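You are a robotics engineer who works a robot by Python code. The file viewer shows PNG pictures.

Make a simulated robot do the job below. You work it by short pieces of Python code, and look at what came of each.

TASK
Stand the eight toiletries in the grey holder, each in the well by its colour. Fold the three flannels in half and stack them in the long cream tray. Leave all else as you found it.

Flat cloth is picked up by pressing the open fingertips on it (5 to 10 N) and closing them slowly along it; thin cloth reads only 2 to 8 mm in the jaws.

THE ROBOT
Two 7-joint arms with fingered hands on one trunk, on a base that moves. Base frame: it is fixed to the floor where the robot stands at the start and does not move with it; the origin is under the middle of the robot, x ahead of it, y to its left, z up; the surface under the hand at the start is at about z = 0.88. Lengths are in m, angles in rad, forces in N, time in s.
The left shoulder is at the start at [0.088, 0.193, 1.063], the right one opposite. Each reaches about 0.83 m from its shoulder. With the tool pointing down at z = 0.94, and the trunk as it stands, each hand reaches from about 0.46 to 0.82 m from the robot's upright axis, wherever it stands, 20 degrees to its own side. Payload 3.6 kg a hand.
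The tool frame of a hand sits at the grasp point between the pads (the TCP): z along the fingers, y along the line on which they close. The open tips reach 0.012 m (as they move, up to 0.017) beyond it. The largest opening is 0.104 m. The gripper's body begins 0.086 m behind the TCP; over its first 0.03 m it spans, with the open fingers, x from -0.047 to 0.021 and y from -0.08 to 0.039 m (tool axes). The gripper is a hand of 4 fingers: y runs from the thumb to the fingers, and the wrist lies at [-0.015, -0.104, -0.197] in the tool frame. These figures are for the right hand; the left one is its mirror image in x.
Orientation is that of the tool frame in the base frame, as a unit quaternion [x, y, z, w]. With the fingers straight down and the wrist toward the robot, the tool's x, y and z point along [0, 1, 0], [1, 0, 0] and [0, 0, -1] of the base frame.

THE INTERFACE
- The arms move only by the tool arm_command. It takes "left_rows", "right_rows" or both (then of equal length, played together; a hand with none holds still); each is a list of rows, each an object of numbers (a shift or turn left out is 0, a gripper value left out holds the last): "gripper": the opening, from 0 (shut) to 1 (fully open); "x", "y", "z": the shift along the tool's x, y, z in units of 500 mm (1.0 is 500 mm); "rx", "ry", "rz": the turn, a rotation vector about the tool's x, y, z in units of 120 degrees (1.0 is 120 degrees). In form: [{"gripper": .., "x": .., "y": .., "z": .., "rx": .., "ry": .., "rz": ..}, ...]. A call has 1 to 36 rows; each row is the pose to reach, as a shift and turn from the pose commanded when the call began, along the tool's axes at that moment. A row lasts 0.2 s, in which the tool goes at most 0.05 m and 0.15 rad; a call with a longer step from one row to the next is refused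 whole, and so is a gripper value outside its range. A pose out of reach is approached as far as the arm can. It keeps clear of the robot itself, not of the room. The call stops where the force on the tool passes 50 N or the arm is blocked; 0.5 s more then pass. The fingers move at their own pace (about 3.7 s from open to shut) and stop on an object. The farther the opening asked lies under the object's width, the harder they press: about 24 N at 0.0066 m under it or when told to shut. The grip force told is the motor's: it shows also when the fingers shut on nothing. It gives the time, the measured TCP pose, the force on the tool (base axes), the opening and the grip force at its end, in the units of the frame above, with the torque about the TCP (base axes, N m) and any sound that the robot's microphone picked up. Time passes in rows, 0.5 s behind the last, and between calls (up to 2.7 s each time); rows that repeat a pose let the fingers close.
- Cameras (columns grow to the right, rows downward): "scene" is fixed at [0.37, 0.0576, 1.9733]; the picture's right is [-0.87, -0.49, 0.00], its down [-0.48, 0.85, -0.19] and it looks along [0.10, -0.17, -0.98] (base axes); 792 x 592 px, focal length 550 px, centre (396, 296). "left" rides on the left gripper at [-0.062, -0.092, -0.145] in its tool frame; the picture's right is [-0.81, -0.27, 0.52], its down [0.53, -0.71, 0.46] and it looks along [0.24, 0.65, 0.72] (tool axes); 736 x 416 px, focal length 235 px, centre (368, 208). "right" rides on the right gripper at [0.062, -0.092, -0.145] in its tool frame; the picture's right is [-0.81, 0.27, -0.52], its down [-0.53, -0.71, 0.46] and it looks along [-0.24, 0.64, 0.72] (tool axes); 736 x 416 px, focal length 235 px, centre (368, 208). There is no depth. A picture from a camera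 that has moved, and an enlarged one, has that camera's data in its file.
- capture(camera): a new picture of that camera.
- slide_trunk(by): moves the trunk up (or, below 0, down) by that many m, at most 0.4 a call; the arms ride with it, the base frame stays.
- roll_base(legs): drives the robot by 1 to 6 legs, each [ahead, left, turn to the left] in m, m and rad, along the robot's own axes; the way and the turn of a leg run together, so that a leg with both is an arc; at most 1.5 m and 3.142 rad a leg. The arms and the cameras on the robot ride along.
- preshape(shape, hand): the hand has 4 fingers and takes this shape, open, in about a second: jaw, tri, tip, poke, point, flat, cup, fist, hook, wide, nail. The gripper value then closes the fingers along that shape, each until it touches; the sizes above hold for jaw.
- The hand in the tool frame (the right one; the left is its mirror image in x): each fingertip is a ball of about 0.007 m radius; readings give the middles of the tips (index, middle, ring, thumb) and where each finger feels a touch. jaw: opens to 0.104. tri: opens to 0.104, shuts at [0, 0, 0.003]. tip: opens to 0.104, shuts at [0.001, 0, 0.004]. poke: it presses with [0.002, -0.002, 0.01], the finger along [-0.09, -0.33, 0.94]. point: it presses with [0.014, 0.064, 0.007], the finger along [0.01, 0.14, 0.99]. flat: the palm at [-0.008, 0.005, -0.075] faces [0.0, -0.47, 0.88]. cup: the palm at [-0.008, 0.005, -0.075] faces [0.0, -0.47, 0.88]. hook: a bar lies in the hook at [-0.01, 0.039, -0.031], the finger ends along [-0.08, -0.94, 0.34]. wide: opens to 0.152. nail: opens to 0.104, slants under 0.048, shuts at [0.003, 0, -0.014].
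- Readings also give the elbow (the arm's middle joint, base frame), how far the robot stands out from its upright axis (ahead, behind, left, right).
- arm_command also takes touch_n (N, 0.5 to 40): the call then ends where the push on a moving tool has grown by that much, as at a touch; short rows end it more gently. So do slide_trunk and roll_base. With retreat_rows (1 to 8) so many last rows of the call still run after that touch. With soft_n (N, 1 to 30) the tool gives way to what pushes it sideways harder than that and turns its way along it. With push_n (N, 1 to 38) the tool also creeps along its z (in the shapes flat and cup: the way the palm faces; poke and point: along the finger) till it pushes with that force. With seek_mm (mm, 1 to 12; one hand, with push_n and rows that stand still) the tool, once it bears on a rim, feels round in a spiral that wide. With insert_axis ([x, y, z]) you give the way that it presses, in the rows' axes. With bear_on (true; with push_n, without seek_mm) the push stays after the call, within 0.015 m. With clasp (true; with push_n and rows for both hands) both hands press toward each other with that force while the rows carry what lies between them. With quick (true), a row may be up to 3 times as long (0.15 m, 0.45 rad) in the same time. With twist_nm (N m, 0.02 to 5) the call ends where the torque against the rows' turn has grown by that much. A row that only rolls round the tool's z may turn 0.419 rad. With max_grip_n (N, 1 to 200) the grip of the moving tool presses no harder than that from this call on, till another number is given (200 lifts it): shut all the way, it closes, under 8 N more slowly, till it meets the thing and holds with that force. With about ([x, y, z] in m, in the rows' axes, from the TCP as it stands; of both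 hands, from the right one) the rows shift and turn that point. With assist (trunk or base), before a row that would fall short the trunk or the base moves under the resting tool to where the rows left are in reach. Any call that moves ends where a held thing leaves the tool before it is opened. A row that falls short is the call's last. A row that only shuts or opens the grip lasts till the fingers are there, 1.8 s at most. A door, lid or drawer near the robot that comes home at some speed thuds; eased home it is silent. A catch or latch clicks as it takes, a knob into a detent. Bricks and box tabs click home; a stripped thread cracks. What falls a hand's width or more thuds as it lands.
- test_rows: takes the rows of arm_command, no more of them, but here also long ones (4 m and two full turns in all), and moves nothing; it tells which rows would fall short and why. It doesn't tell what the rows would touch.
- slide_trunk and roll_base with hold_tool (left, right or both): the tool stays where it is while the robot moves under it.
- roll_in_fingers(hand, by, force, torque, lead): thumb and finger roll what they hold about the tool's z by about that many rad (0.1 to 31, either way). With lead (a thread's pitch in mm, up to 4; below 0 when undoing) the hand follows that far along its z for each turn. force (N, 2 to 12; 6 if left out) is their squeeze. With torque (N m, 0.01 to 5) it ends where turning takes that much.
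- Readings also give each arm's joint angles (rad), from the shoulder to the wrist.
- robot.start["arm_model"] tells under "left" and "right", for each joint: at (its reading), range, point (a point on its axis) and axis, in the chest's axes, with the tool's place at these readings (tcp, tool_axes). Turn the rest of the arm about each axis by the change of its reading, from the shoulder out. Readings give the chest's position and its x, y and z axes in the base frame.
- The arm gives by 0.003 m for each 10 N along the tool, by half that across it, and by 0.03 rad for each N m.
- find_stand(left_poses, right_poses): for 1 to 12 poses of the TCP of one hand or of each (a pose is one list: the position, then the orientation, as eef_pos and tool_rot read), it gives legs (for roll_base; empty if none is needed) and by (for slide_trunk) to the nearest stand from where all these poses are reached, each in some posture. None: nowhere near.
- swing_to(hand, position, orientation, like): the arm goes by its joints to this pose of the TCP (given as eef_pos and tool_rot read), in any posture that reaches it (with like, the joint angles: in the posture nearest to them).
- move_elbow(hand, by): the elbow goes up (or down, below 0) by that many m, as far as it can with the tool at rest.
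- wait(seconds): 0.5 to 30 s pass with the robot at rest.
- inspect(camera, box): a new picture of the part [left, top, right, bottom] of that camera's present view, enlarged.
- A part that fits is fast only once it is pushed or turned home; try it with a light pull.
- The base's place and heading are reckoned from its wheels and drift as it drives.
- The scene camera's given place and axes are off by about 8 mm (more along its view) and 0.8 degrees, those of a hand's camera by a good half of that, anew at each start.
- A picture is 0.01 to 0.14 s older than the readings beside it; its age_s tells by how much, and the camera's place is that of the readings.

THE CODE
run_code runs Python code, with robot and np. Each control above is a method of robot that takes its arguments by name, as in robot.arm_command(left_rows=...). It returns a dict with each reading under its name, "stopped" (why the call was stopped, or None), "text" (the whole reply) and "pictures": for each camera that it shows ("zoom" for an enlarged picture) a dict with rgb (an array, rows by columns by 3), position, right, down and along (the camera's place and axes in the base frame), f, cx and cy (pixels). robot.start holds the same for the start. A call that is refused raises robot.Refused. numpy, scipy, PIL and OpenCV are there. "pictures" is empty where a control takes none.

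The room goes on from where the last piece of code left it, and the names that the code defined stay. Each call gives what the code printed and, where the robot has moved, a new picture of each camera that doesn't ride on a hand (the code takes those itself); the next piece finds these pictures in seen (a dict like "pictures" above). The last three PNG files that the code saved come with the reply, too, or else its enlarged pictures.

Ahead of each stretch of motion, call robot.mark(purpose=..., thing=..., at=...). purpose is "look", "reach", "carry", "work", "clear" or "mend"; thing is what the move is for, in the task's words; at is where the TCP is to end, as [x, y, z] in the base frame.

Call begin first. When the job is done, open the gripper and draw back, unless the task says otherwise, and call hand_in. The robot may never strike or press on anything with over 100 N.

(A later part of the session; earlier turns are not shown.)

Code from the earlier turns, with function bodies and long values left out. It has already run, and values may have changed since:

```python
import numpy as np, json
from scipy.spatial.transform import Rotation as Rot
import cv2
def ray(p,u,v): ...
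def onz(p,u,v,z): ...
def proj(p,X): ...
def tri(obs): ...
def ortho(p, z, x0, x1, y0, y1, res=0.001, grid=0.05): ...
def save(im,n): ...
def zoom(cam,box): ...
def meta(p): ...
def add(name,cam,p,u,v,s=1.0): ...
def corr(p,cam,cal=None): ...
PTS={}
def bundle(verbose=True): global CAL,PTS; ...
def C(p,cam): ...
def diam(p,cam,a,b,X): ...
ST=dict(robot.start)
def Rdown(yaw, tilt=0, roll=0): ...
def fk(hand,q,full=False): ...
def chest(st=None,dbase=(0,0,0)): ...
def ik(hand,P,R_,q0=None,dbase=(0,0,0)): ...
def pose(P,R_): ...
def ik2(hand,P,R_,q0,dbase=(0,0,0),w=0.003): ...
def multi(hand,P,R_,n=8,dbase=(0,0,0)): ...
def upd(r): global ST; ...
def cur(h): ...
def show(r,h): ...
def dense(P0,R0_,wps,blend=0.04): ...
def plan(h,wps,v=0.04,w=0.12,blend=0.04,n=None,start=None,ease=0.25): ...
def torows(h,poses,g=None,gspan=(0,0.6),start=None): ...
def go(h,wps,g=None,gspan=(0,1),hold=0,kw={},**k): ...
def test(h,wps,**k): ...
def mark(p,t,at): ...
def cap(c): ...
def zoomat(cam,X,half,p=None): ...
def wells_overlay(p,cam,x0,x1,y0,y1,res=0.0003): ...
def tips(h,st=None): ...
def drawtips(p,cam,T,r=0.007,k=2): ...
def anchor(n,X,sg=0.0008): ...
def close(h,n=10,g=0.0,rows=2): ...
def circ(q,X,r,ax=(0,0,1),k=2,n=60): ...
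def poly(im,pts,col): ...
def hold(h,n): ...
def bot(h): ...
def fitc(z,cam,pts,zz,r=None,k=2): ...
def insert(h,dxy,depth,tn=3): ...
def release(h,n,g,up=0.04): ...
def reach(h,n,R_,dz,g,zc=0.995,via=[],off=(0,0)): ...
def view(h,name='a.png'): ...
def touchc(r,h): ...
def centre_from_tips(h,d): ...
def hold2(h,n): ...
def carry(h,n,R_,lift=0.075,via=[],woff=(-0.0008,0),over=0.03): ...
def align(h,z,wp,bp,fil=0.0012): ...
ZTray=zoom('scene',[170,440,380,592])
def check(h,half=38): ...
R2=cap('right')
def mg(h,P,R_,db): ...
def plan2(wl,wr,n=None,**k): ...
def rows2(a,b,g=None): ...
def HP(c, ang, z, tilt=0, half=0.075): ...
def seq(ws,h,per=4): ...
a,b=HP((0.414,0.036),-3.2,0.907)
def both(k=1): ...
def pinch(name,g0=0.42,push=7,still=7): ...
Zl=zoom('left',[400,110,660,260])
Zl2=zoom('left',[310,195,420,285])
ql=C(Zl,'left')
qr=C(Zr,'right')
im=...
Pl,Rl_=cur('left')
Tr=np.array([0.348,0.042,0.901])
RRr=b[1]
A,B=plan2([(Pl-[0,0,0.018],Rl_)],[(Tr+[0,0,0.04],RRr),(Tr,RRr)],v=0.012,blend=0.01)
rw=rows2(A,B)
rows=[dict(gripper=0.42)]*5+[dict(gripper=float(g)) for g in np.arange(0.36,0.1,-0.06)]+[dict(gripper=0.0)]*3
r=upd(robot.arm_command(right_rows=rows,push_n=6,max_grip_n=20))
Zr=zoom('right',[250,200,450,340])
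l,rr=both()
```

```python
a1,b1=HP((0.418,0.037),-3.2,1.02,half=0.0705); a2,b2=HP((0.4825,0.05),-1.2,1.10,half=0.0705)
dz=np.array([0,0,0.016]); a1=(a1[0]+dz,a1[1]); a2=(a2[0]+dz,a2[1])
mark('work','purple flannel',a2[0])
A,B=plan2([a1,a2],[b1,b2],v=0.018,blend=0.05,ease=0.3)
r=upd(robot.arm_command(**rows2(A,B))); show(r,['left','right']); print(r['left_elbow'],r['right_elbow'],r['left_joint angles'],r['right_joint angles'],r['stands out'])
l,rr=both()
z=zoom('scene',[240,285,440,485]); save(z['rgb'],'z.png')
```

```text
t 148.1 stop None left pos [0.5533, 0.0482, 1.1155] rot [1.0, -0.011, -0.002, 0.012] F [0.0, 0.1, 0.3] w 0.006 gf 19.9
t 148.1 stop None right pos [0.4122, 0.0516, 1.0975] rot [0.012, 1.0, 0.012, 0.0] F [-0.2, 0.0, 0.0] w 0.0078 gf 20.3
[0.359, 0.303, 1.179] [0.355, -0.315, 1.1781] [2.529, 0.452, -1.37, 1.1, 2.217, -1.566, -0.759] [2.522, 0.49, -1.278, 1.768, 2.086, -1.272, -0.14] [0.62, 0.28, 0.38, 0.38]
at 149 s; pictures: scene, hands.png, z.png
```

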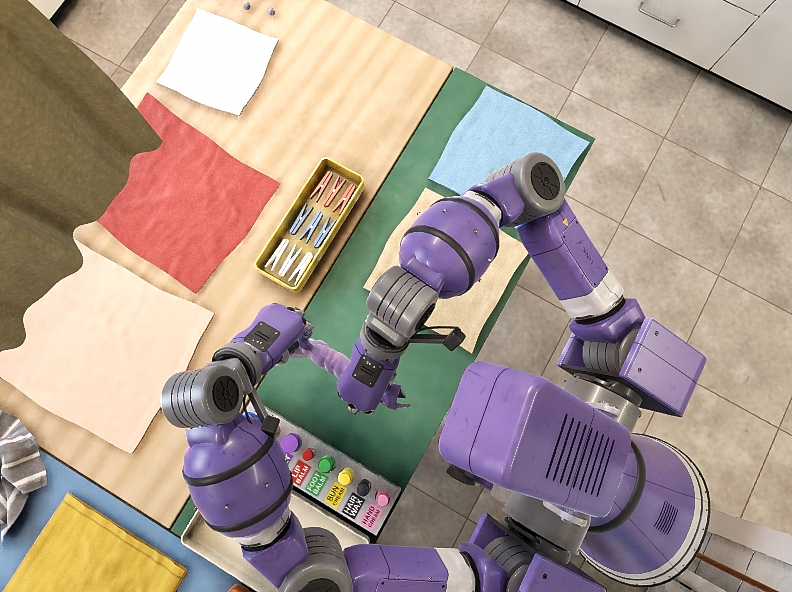

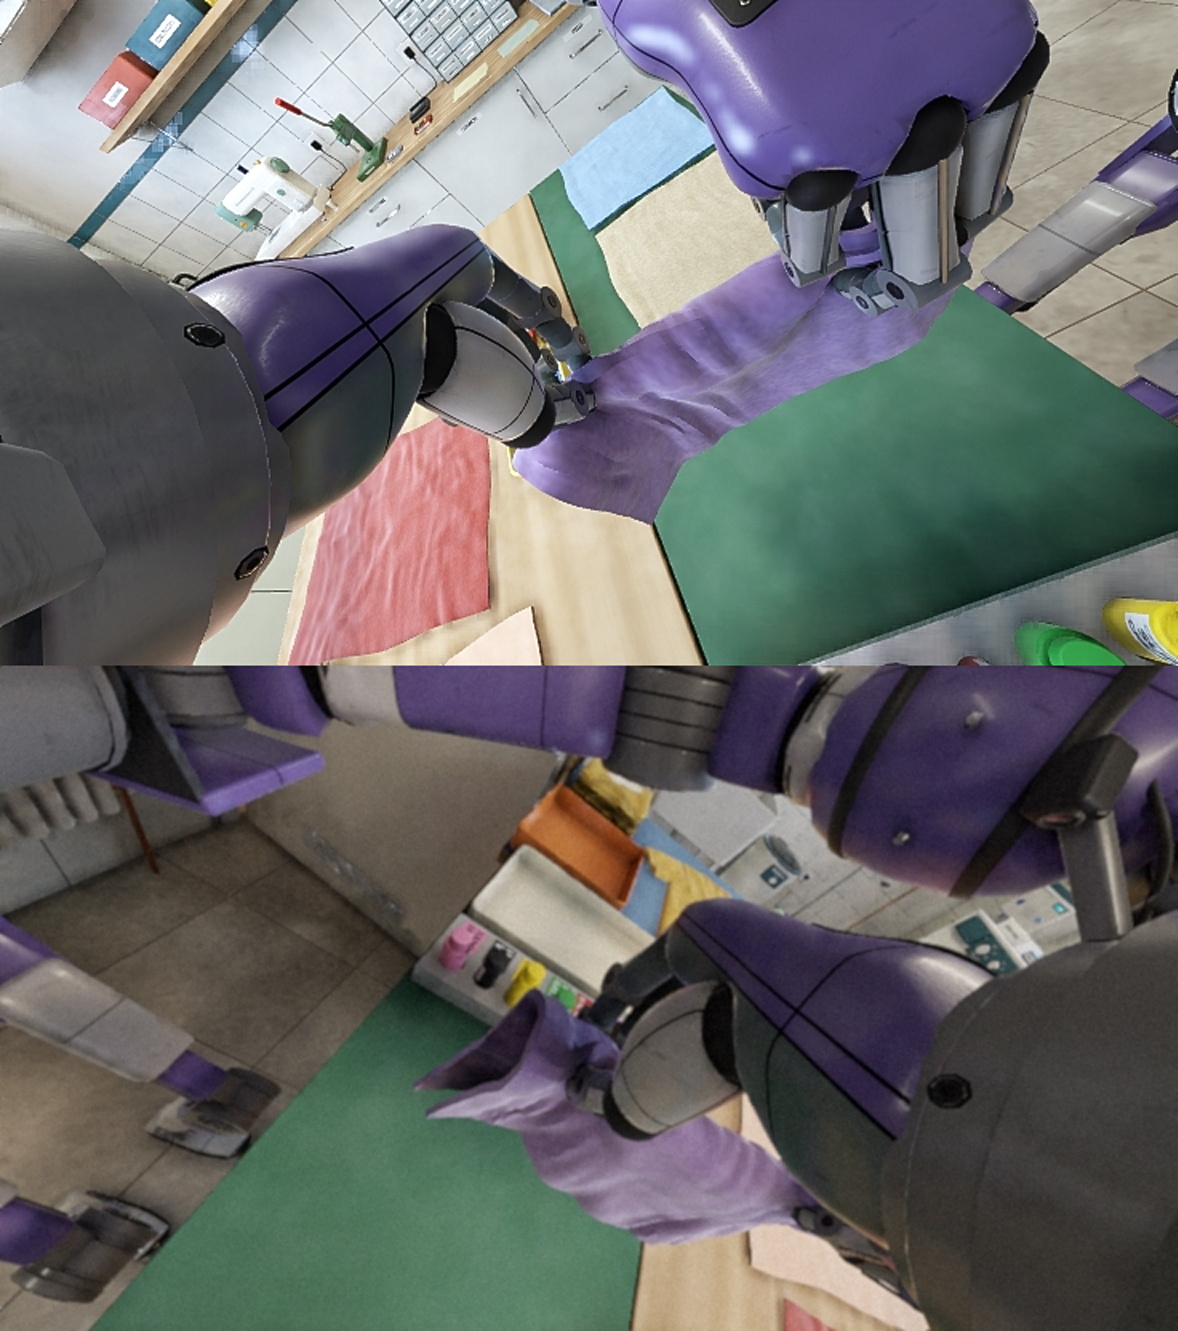

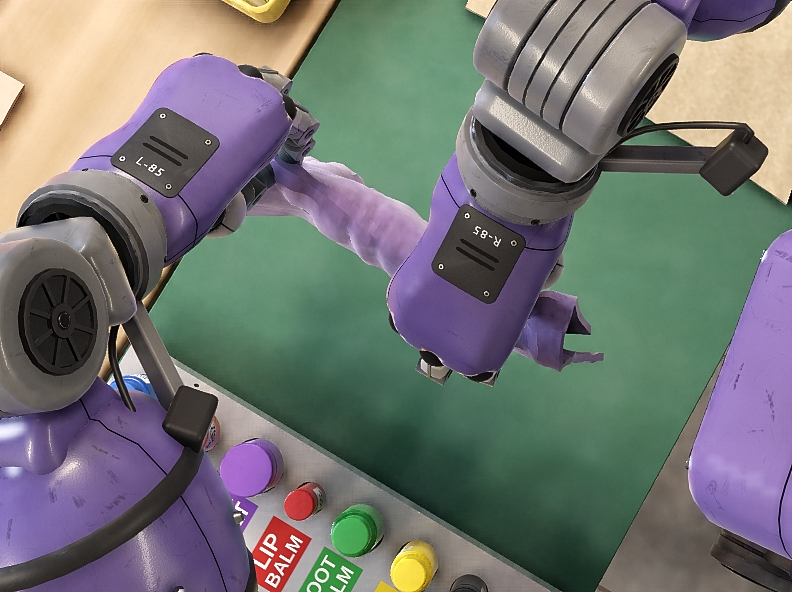

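```python
qs=C(z,'scene');qr=C(rr,'right');ql=C(l,'left')
print(tri([(qs,603,357),(qr,413/1.6,(1088-666)/1.6)]))
print(tri([(qs,592,332),(qr,425/1.6,(1116-666)/1.6)]))
def ony(q,u,v,y):
    o,d=ray(q,u,v); return o+d*(y-o[1])/d[1]
for uv in ((655,523),(683,462),(790,405),(915,350),(515,470)): print(uv,ony(ql,uv[0]/1.6,uv[1]/1.6,0.052),ony(ql,uv[0]/1.6,uv[1]/1.6,0.06))
for uv in ((530,1160),(610,1225),(670,1243)): print(uv,ony(qr,uv[0]/1.6,(uv[1]-666)/1.6,0.045))
# door and orange tray
print('door edge',tri([(C(R2,'right'),570/2,408/2),(qr,425/1.6,(957-666)/1.6)]))
print('orange tray corner',tri([(C(R2,'right'),740/2,210/2),(qr,519/1.6,(828-666)/1.6)]),tri([(C(R2,'right'),936/2,215/2),(qr,645/1.6,(850-666)/1.6)]))
```

```text
(array([0.3473, 0.0462, 0.9955]), [array([-1. , -0.6]), array([-0.6, -0.4])])
(array([0.3609, 0.0362, 0.9909]), [array([-2.5, -2.2]), array([-1.6, -1.2])])
(655, 523) [0.6223 0.052  0.8615] [0.6116 0.06   0.8935]
(683, 462) [0.5465 0.052  0.9741] [0.542  0.06   0.9971]
(790, 405) [0.46   0.052  0.9708] [0.4625 0.06   0.9941]
(915, 350) [0.3683 0.052  0.9472] [0.3782 0.06   0.9723]
(515, 470) [0.6117 0.052  1.0909] [0.6019 0.06   1.1044]
(530, 1160) [0.4437 0.045  0.9708]
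(610, 1225) [0.5651 0.045  0.9002]
(670, 1243) [0.6149 0.045  0.9274]
door edge (array([0.2334, 0.4367, 0.5775]), [array([-1.2,  0.9]), array([ 0.9, -0.6])])
orange tray corner (array([0.2753, 0.5164, 0.8782]), [array([ 1.6, -6.2]), array([-0.9,  4.1])]) (array([0.4784, 0.6755, 0.915 ]), [array([ 0. , -0.2]), array([-0. ,  0.1])])
at 149 s; pictures: none, as the robot has not moved
```

```python
def intool(q,u,v,P,R_,x):
    o,d=ray(q,u,v); o=R_.inv().apply(o-P); d=R_.inv().apply(d); return o+d*(x-o[0])/d[0]
Pq=np.array([0.3388,0.04,0.9561]);Rq=Rot.from_quat([0.031,0.999,0.01,-0.001])
q=C(Zl,'left')
for n,uv,x in (('DIP',(845,262),-0.018),('DIP low',(890,314),-0.018),('PIP',(990,180),-0.019),('PIP low',(1060,252),-0.019),('ringPIP',(635,210),-0.04),('ring low',(680,282),-0.04)): print(n,intool(q,uv[0]/2,uv[1]/2,Pq,Rq,x))
Pq=np.array([0.4883,0.032,0.9555]);Rq=Rot.from_quat([1.0,-0.028,0.0,0.01]); q=C(Zl2,'left')
for n,uv,x in (('thumbDIP',(715,495),-0.014),('thumbDIP out',(740,605),-0.014),('thumbPIP',(560,560),-0.017),('thumbPIP out',(420,790),-0.005),('idxDIP',(725,155),-0.018)): print(n,intool(q,uv[0]/2,uv[1]/2,Pq,Rq,x))
qt=C(ZTray,'scene'); save(ortho(qt,0.917,0.27,0.61,0.26,0.48,res=0.0004,grid=0.02),'t.png')
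```

```text
DIP [-0.018   0.0248 -0.0107]
DIP low [-0.018   0.0306 -0.0077]
PIP [-0.019   0.0399 -0.035 ]
PIP low [-0.019   0.0466 -0.0319]
ringPIP [-0.04    0.029  -0.0415]
ring low [-0.04    0.0341 -0.0363]
thumbDIP [-0.014  -0.02   -0.0257]
thumbDIP out [-0.014  -0.0294 -0.0275]
thumbPIP [-0.017  -0.0378 -0.0555]
thumbPIP out [-0.005  -0.0449 -0.0546]
idxDIP [-0.018   0.0189 -0.01  ]
at 149 s; pictures: t.png
```

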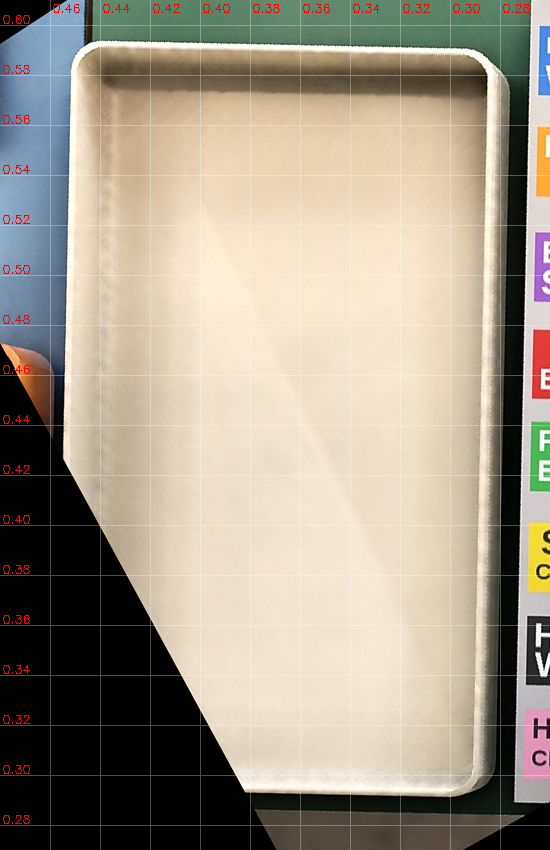

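```python
mark('carry','purple flannel',[0.513,0.42,0.912])
r=upd(robot.roll_base(legs=[[-0.04,0.19,0.0]])); show(r,['left','right']); print(r['robot x, y, heading'],r['stands out'],r['chest position'])
l,rr=both()
def drift(p,cam,name='o.png',z=0.9109):
    im=ortho(C(p,cam),z,0.27,0.63,0.15,0.48,res=0.0004,grid=0.02)
    def px(x,y): return (int((0.48-y)/0.0004),int((0.63-x)/0.0004))
    for n in ('h_FL','h_FR','h_o1','h_o2','h_o3','h_o4','h_b2','h_b3','h_b4','h_r1','h_r2','h_r4'): cv2.drawMarker(im,px(*PTS[n][:2]),(0,255,255),cv2.MARKER_CROSS,12,1)
    return im
save(np.hstack([drift(l,'left'),drift(rr,'right')]),'o.png')
```

```text
t 151.6 stop None left pos [0.5132, 0.2369, 1.1155] rot [1.0, -0.011, -0.002, 0.012] F [0.4, 0.0, 0.6] w 0.006 gf 20.1
t 151.6 stop None right pos [0.3727, 0.24, 1.0975] rot [0.012, 1.0, 0.012, 0.001] F [-0.2, -0.2, -0.1] w 0.0078 gf 20.5
[-0.0413, 0.1909, 0.006] [0.62, 0.28, 0.38, 0.38] [0.0302, 0.189, 1.0813]
at 152 s; pictures: scene, hands.png, o.png
```

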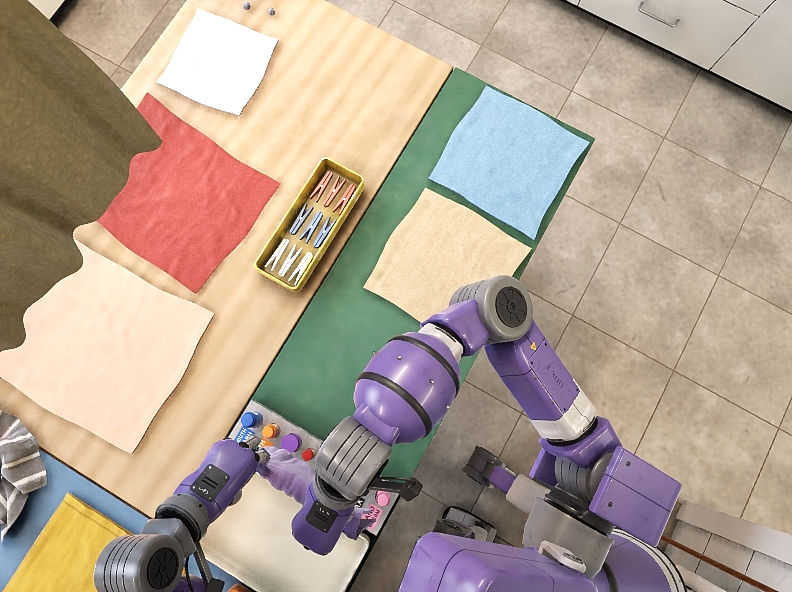

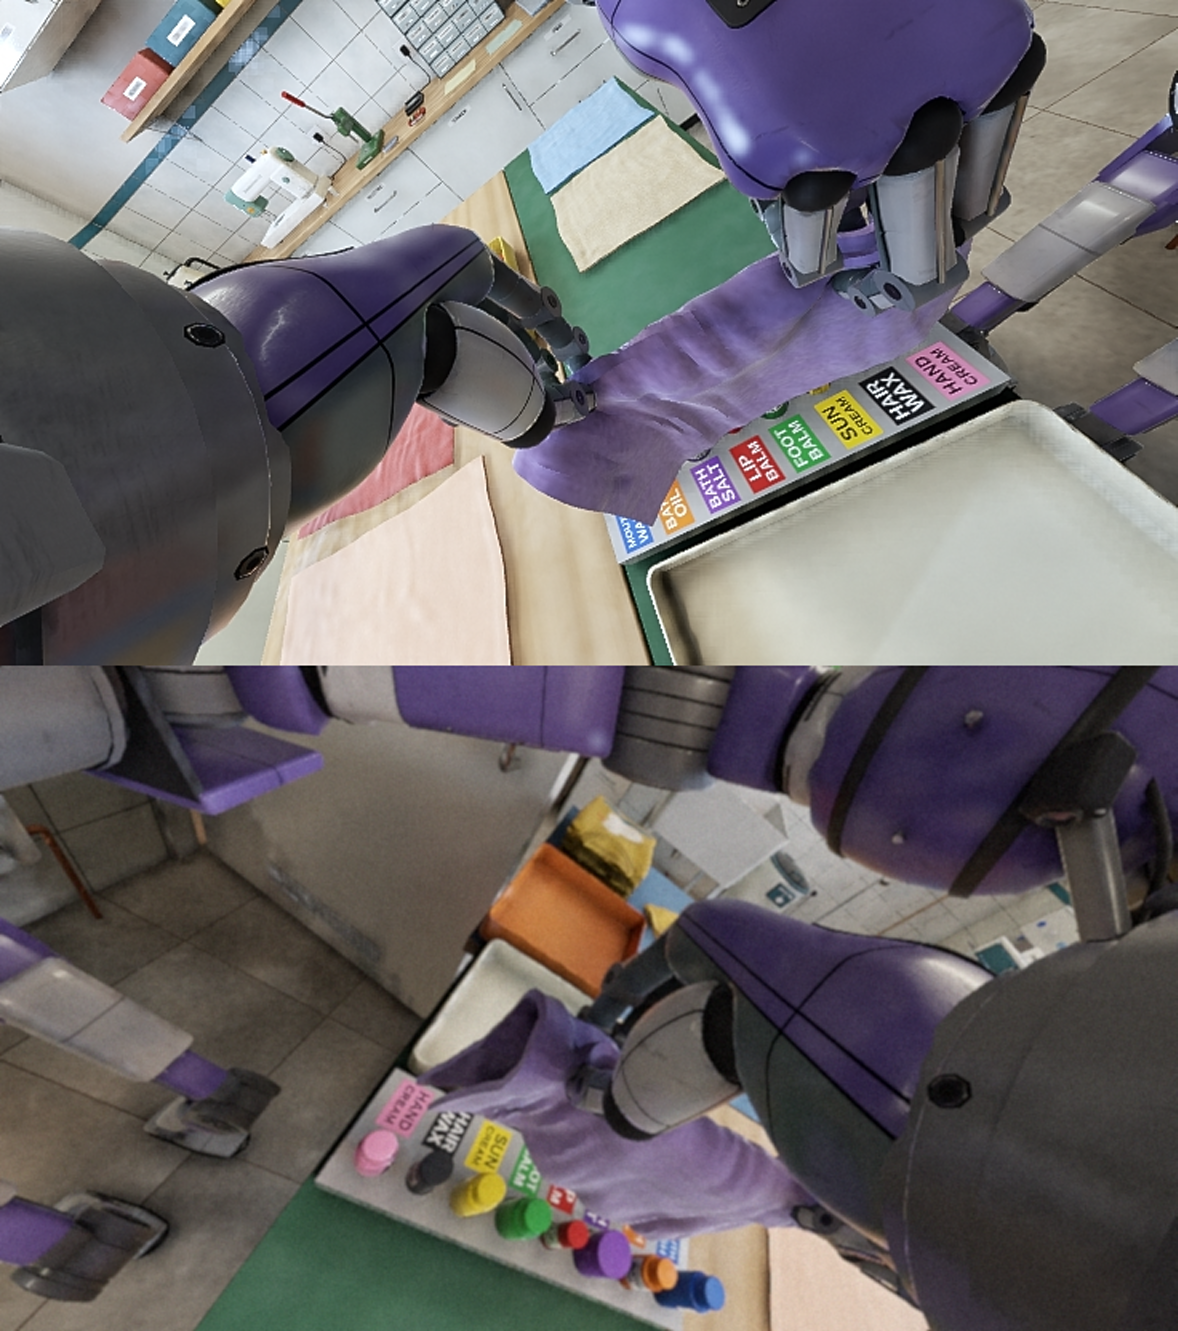

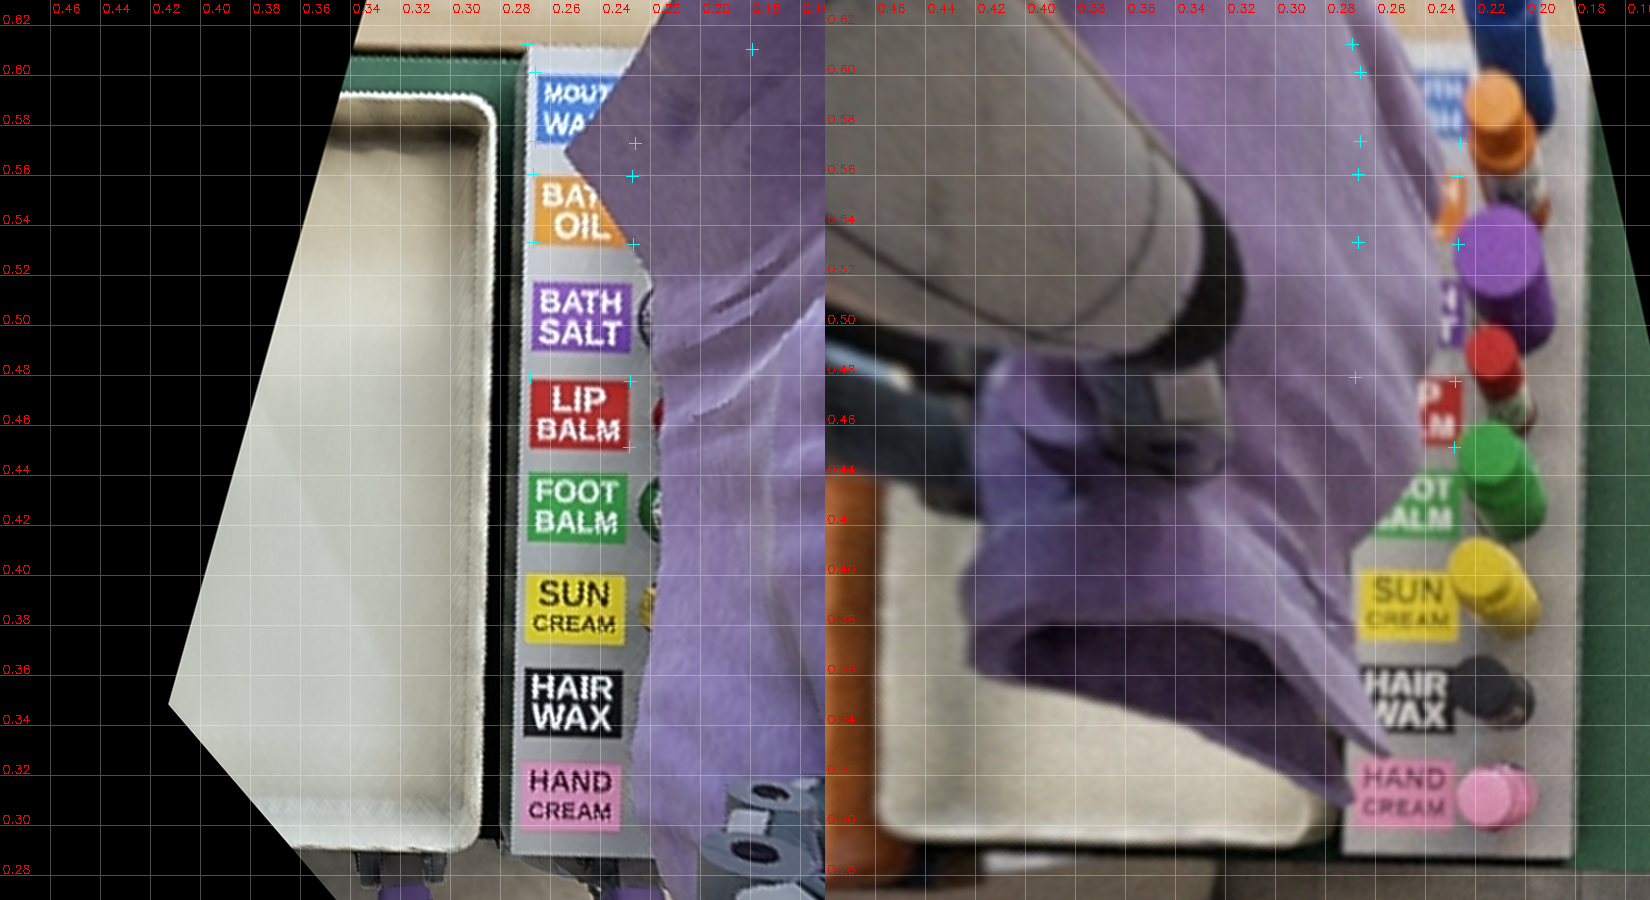

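```python
def lay(path,half,xc,dl=(0.016,0.012),v=0.014):
    wl=[];wr=[]
    for y,z_,f in path:
        a,b=HP((xc,y),-1.2,z_,half=half)
        wl.append((a[0]+[0,dl[1]*f,dl[0]*(1-f)],a[1])); wr.append(b)
    return plan2(wl,wr,v=v,blend=0.015,ease=0.15)
path=[(0.287,1.05,0),(0.297,1.0,0),(0.311,0.986,0.05),(0.339,0.975,0.25),(0.367,0.958,0.5),(0.391,0.935,0.8),(0.407,0.913,1)]
A,B=lay(path,0.0705,0.445); print(len(A)); rw=rows2(A,B)
t=robot.test_rows(**rw)['text']; print(t); assert 'every row' in t
r=upd(robot.arm_command(**rw)); show(r,['left','right']); print(r['left_elbow'],r['stands out'],r['left_joint angles'])
l,rr=both(); z=zoom('scene',[170,440,380,592]); save(z['rgb'],'z.png')
```

```text
24
every row is in reach
left fingertips at the last pose, as now bent (base frame): [[0.506, 0.405, 0.909], [0.526, 0.41, 0.911], [0.541, 0.422, 0.979], [0.512, 0.419, 0.913]]
right fingertips at the last pose, as now bent (base frame): [[0.366, 0.419, 0.91], [0.385, 0.417, 0.91], [0.4, 0.402, 0.979], [0.374, 0.404, 0.912]]
t 158.0 stop None left pos [0.516, 0.4175, 0.9133] rot [1.0, -0.011, -0.002, 0.013] F [0.4, -0.1, 0.6] w 0.006 gf 20.0
t 158.0 stop None right pos [0.3746, 0.409, 0.9133] rot [0.012, 1.0, 0.012, 0.0] F [0.0, -0.3, 0.1] w 0.0078 gf 19.6
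[0.26, 0.611, 1.068] [0.62, 0.28, 0.49, 0.26] [2.142, 0.915, -1.398, 1.321, 2.14, -1.456, -1.182]
at 158 s; pictures: scene, hands.png, z.png
```

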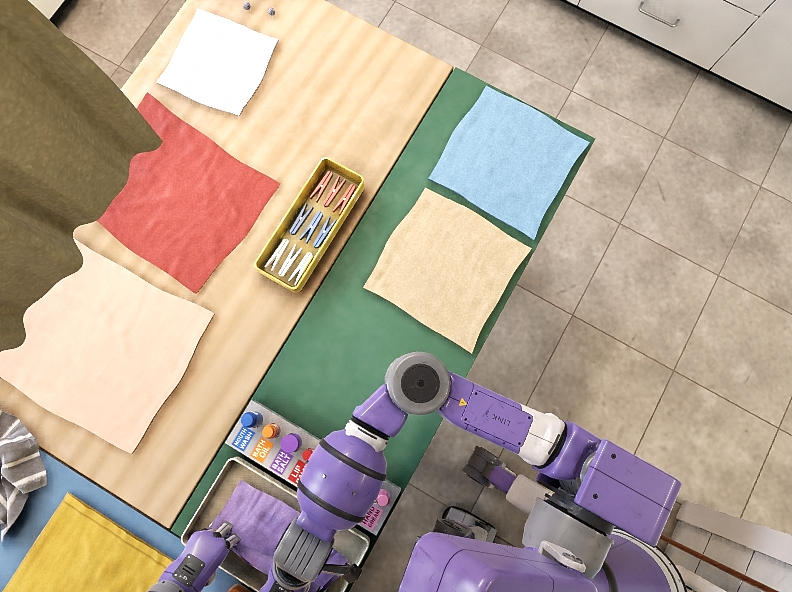

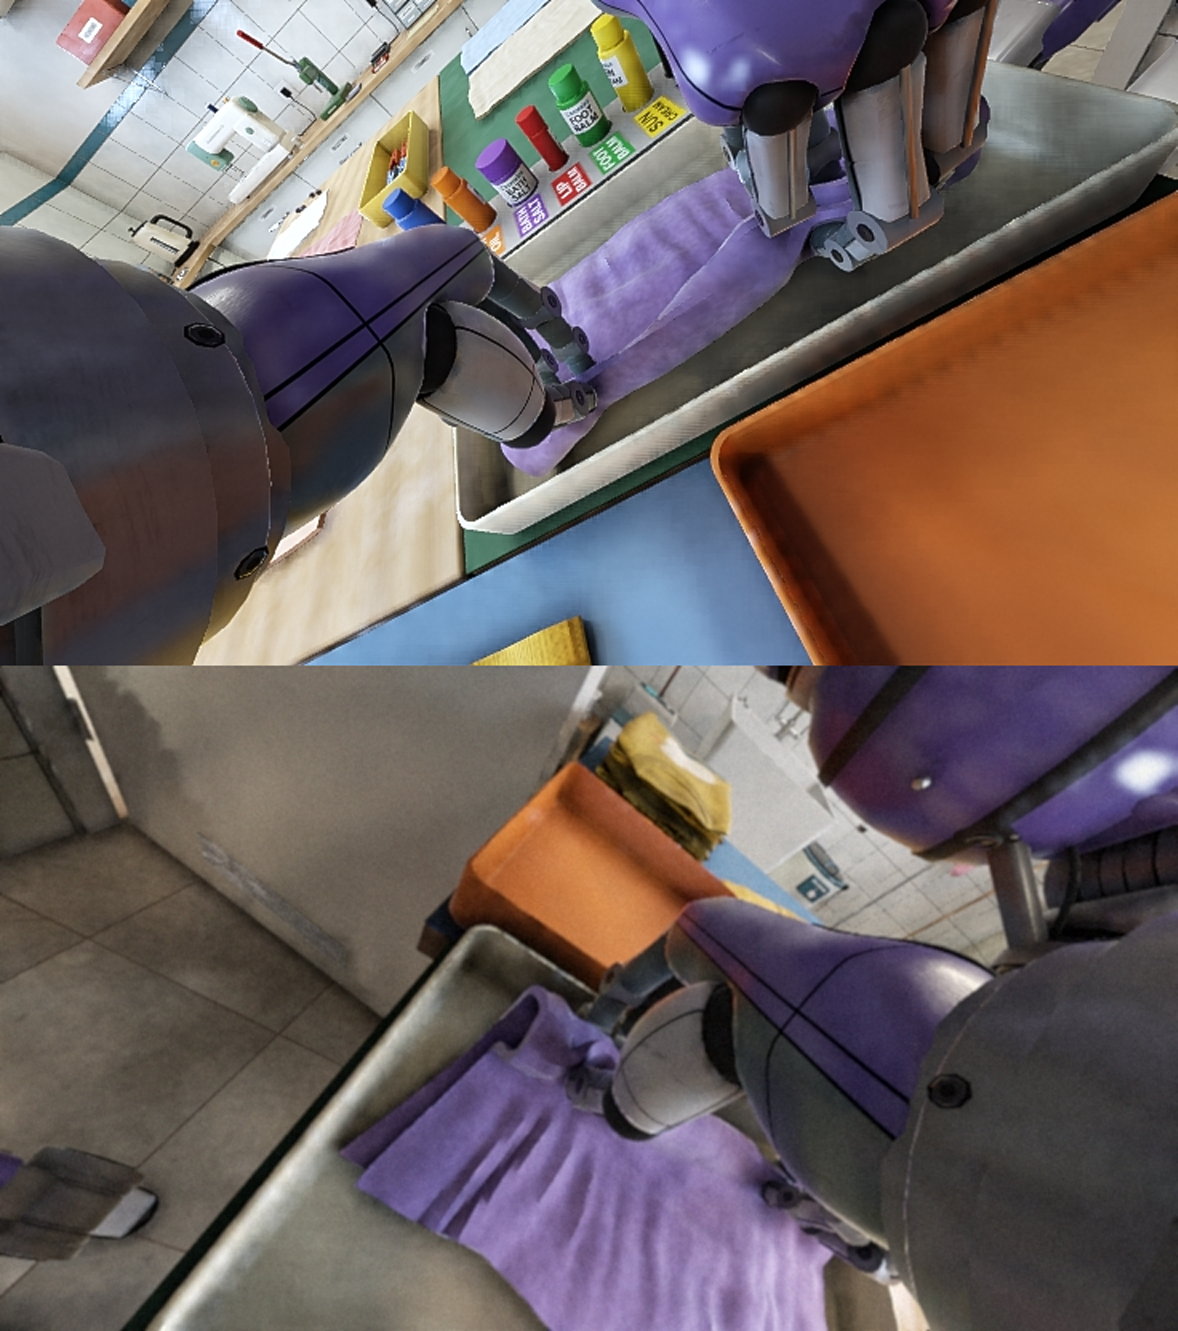

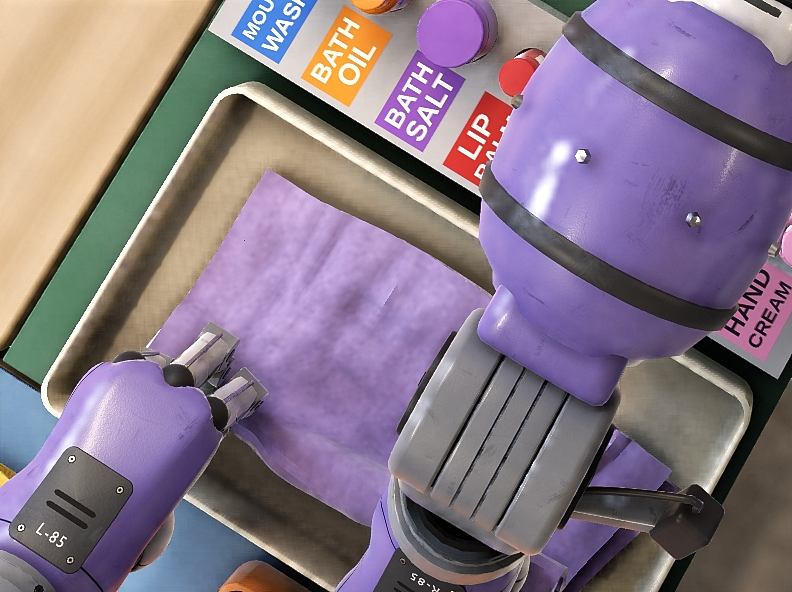

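```python
def letgo(name,up=0.07,g1=0.2,g2=0.42,dy=0.0):
    Pl,Rl_=cur('left');Pr,Rr_=cur('right'); mark('clear',name+' flannel',Pl+[0,dy,up])
    A,B=plan2([(Pl+[0,dy,up],Rl_)],[(Pr+[0,dy,up],Rr_)],v=0.012,ease=0.3)
    rw=rows2(A,B,g2)
    for k in rw: rw[k]=[dict(gripper=g1)]+rw[k]
    r=upd(robot.arm_command(**rw)); show(r,['left','right']); return r
r=letgo('purple')
l,rr=both(); z=zoom('scene',[170,440,380,592])
def trayview(zz=0.892):
    save(np.hstack([ortho(C(p,c),zz,0.28,0.61,0.27,0.47,res=0.0004,grid=0.02) for p,c in ((z,'scene'),(l,'left'),(rr,'right'))]),'o.png')
trayview()
```

```text
t 161.0 stop None left pos [0.5153, 0.418, 0.9826] rot [1.0, -0.011, -0.002, 0.013] F [0.4, 0.2, 0.6] w 0.0439 gf 0.0
t 161.0 stop None right pos [0.3747, 0.4081, 0.9826] rot [0.012, 1.0, 0.012, 0.0] F [0.2, -0.3, 0.5] w 0.0428 gf 0.2
at 161 s; pictures: scene, hands.png, o.png
```

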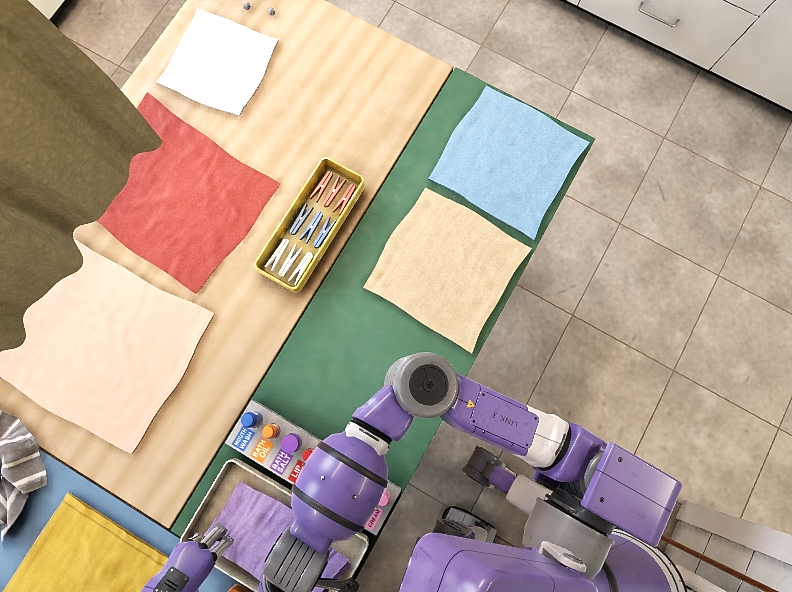

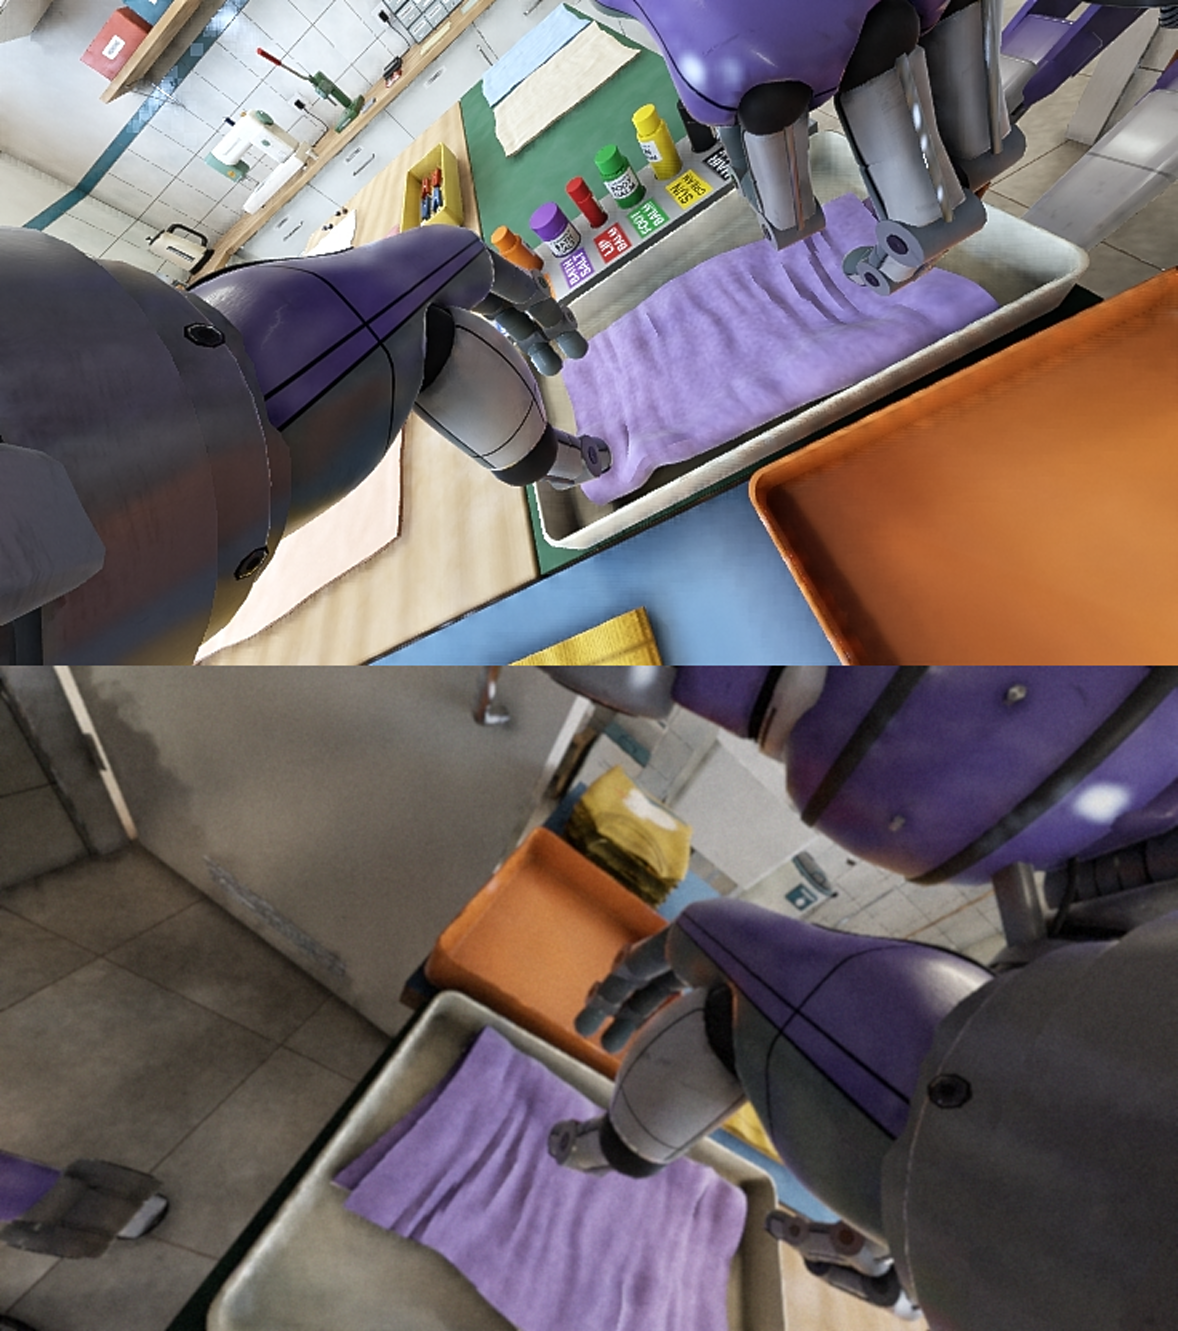

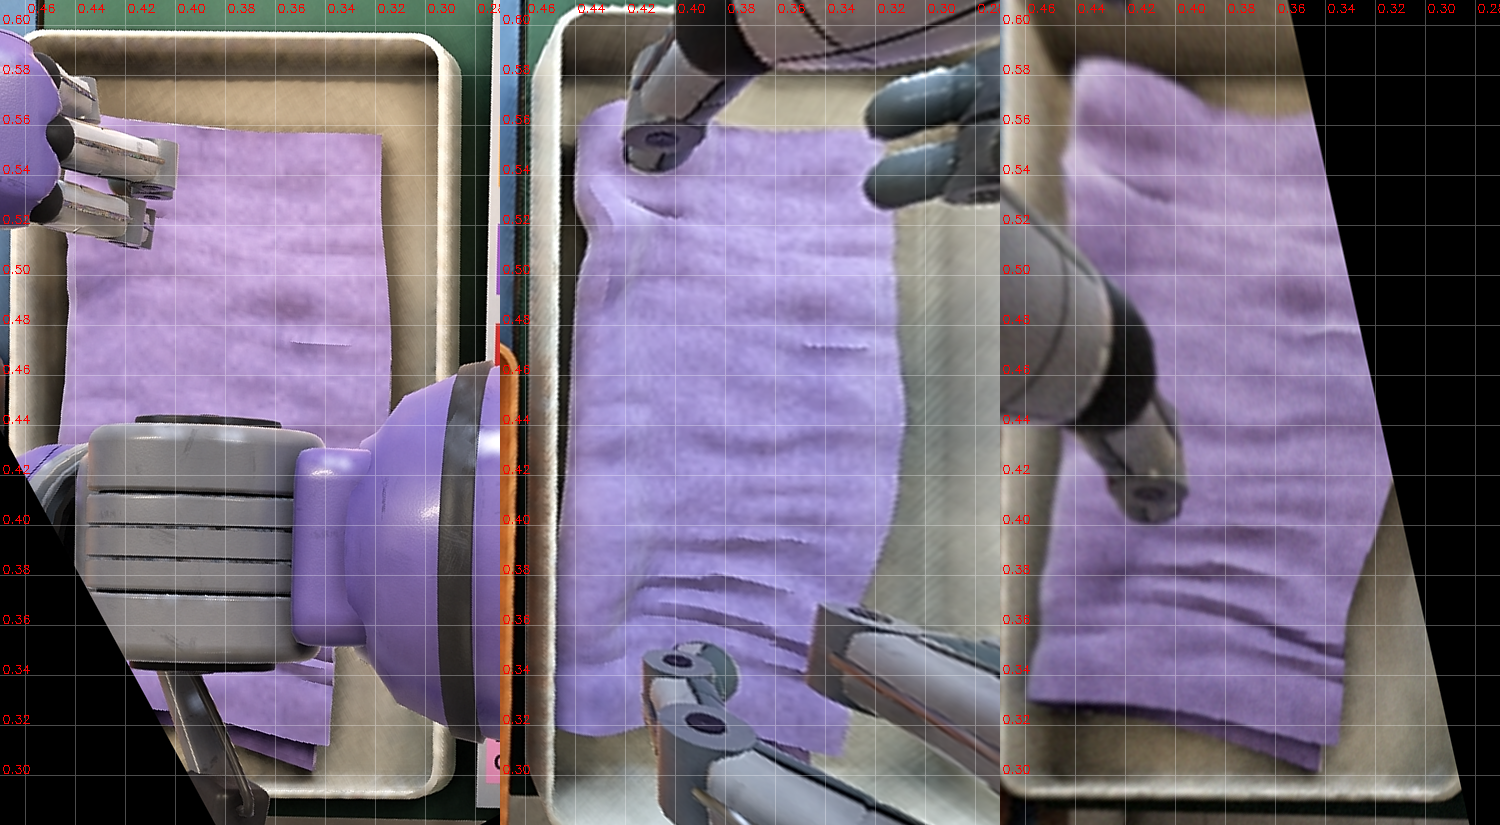

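```python
FC={'beige':(0.409,-0.2318),'blue':(0.403,-0.4985)}
def tocloth(name,yb,g=0.65):
    c=FC[name]; bx,by,_=ST['robot x, y, heading']; by=ST['chest position'][1]; dy=yb-by
    mark('reach',name+' flannel',HP(c,-3.3,0.894)[0][0])
    a,b=HP((c[0],c[1]-dy),-3.3,1.02)
    Pl,Rl_=cur('left');Pr,Rr_=cur('right')
    A,B=plan2([(np.r_[Pl[0],Pl[1]-0.06,1.02],Rl_),a],[(np.r_[Pr[0],Pr[1]-0.06,1.02],Rr_),b],blend=0.06)
    r=upd(robot.arm_command(**rows2(A,B,g))); show(r,['left','right'])
    r=upd(robot.roll_base(legs=[[0.0,float(dy),0.0]])); show(r,['left','right']); print(r['robot x, y, heading'],r['stands out'])
def clothview(name,pts):
    c=FC[name]; ims=[]; x0,x1,y0,y1=0.25,0.57,c[1]-0.15,c[1]+0.15; res=0.0006
    for p,cam in ((l,'left'),(rr,'right'),(cap('scene'),'scene')):
        im=ortho(C(p,cam),0.888,x0,x1,y0,y1,res=res,grid=0.02)
        for x,y in pts: cv2.drawMarker(im,(int((y1-y)/res),int((x1-x)/res)),(255,0,0),cv2.MARKER_CROSS,14,1)
        ims.append(im)
    save(np.hstack(ims),'o.png')
tocloth('beige',-0.25)
l,rr=both(); clothview('beige',[(0.536,-0.114),(0.5265,-0.360),(0.2845,-0.0995),(0.2755,-0.3485)])
z=zoom('scene',[170,440,380,592]); save(z['rgb'],'z.png')
```

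```text
t 163.1 stop None left pos [0.4835, 0.2024, 1.0203] rot [1.0, -0.029, 0.0, 0.012] F [0.1, 0.4, 0.3] w 0.0672 gf 0.2
t 163.1 stop None right pos [0.3349, 0.2118, 1.0199] rot [0.026, 1.0, 0.016, 0.0] F [-0.1, 0.0, 0.0] w 0.0665 gf 0.1
t 167.7 stop None left pos [0.4818, -0.2326, 1.0204] rot [0.999, -0.029, 0.0, 0.013] F [0.0, 0.0, 0.6] w 0.0672 gf 0.1
t 167.7 stop None right pos [0.3324, -0.223, 1.02] rot [0.027, 1.0, 0.015, 0.0] F [-0.3, 0.1, 0.3] w 0.0665 gf 0.1
[-0.0405, -0.2467, 0.003] [0.6, 0.28, 0.4, 0.43]
at 168 s; pictures: scene, hands.png, o.png, z.png
```

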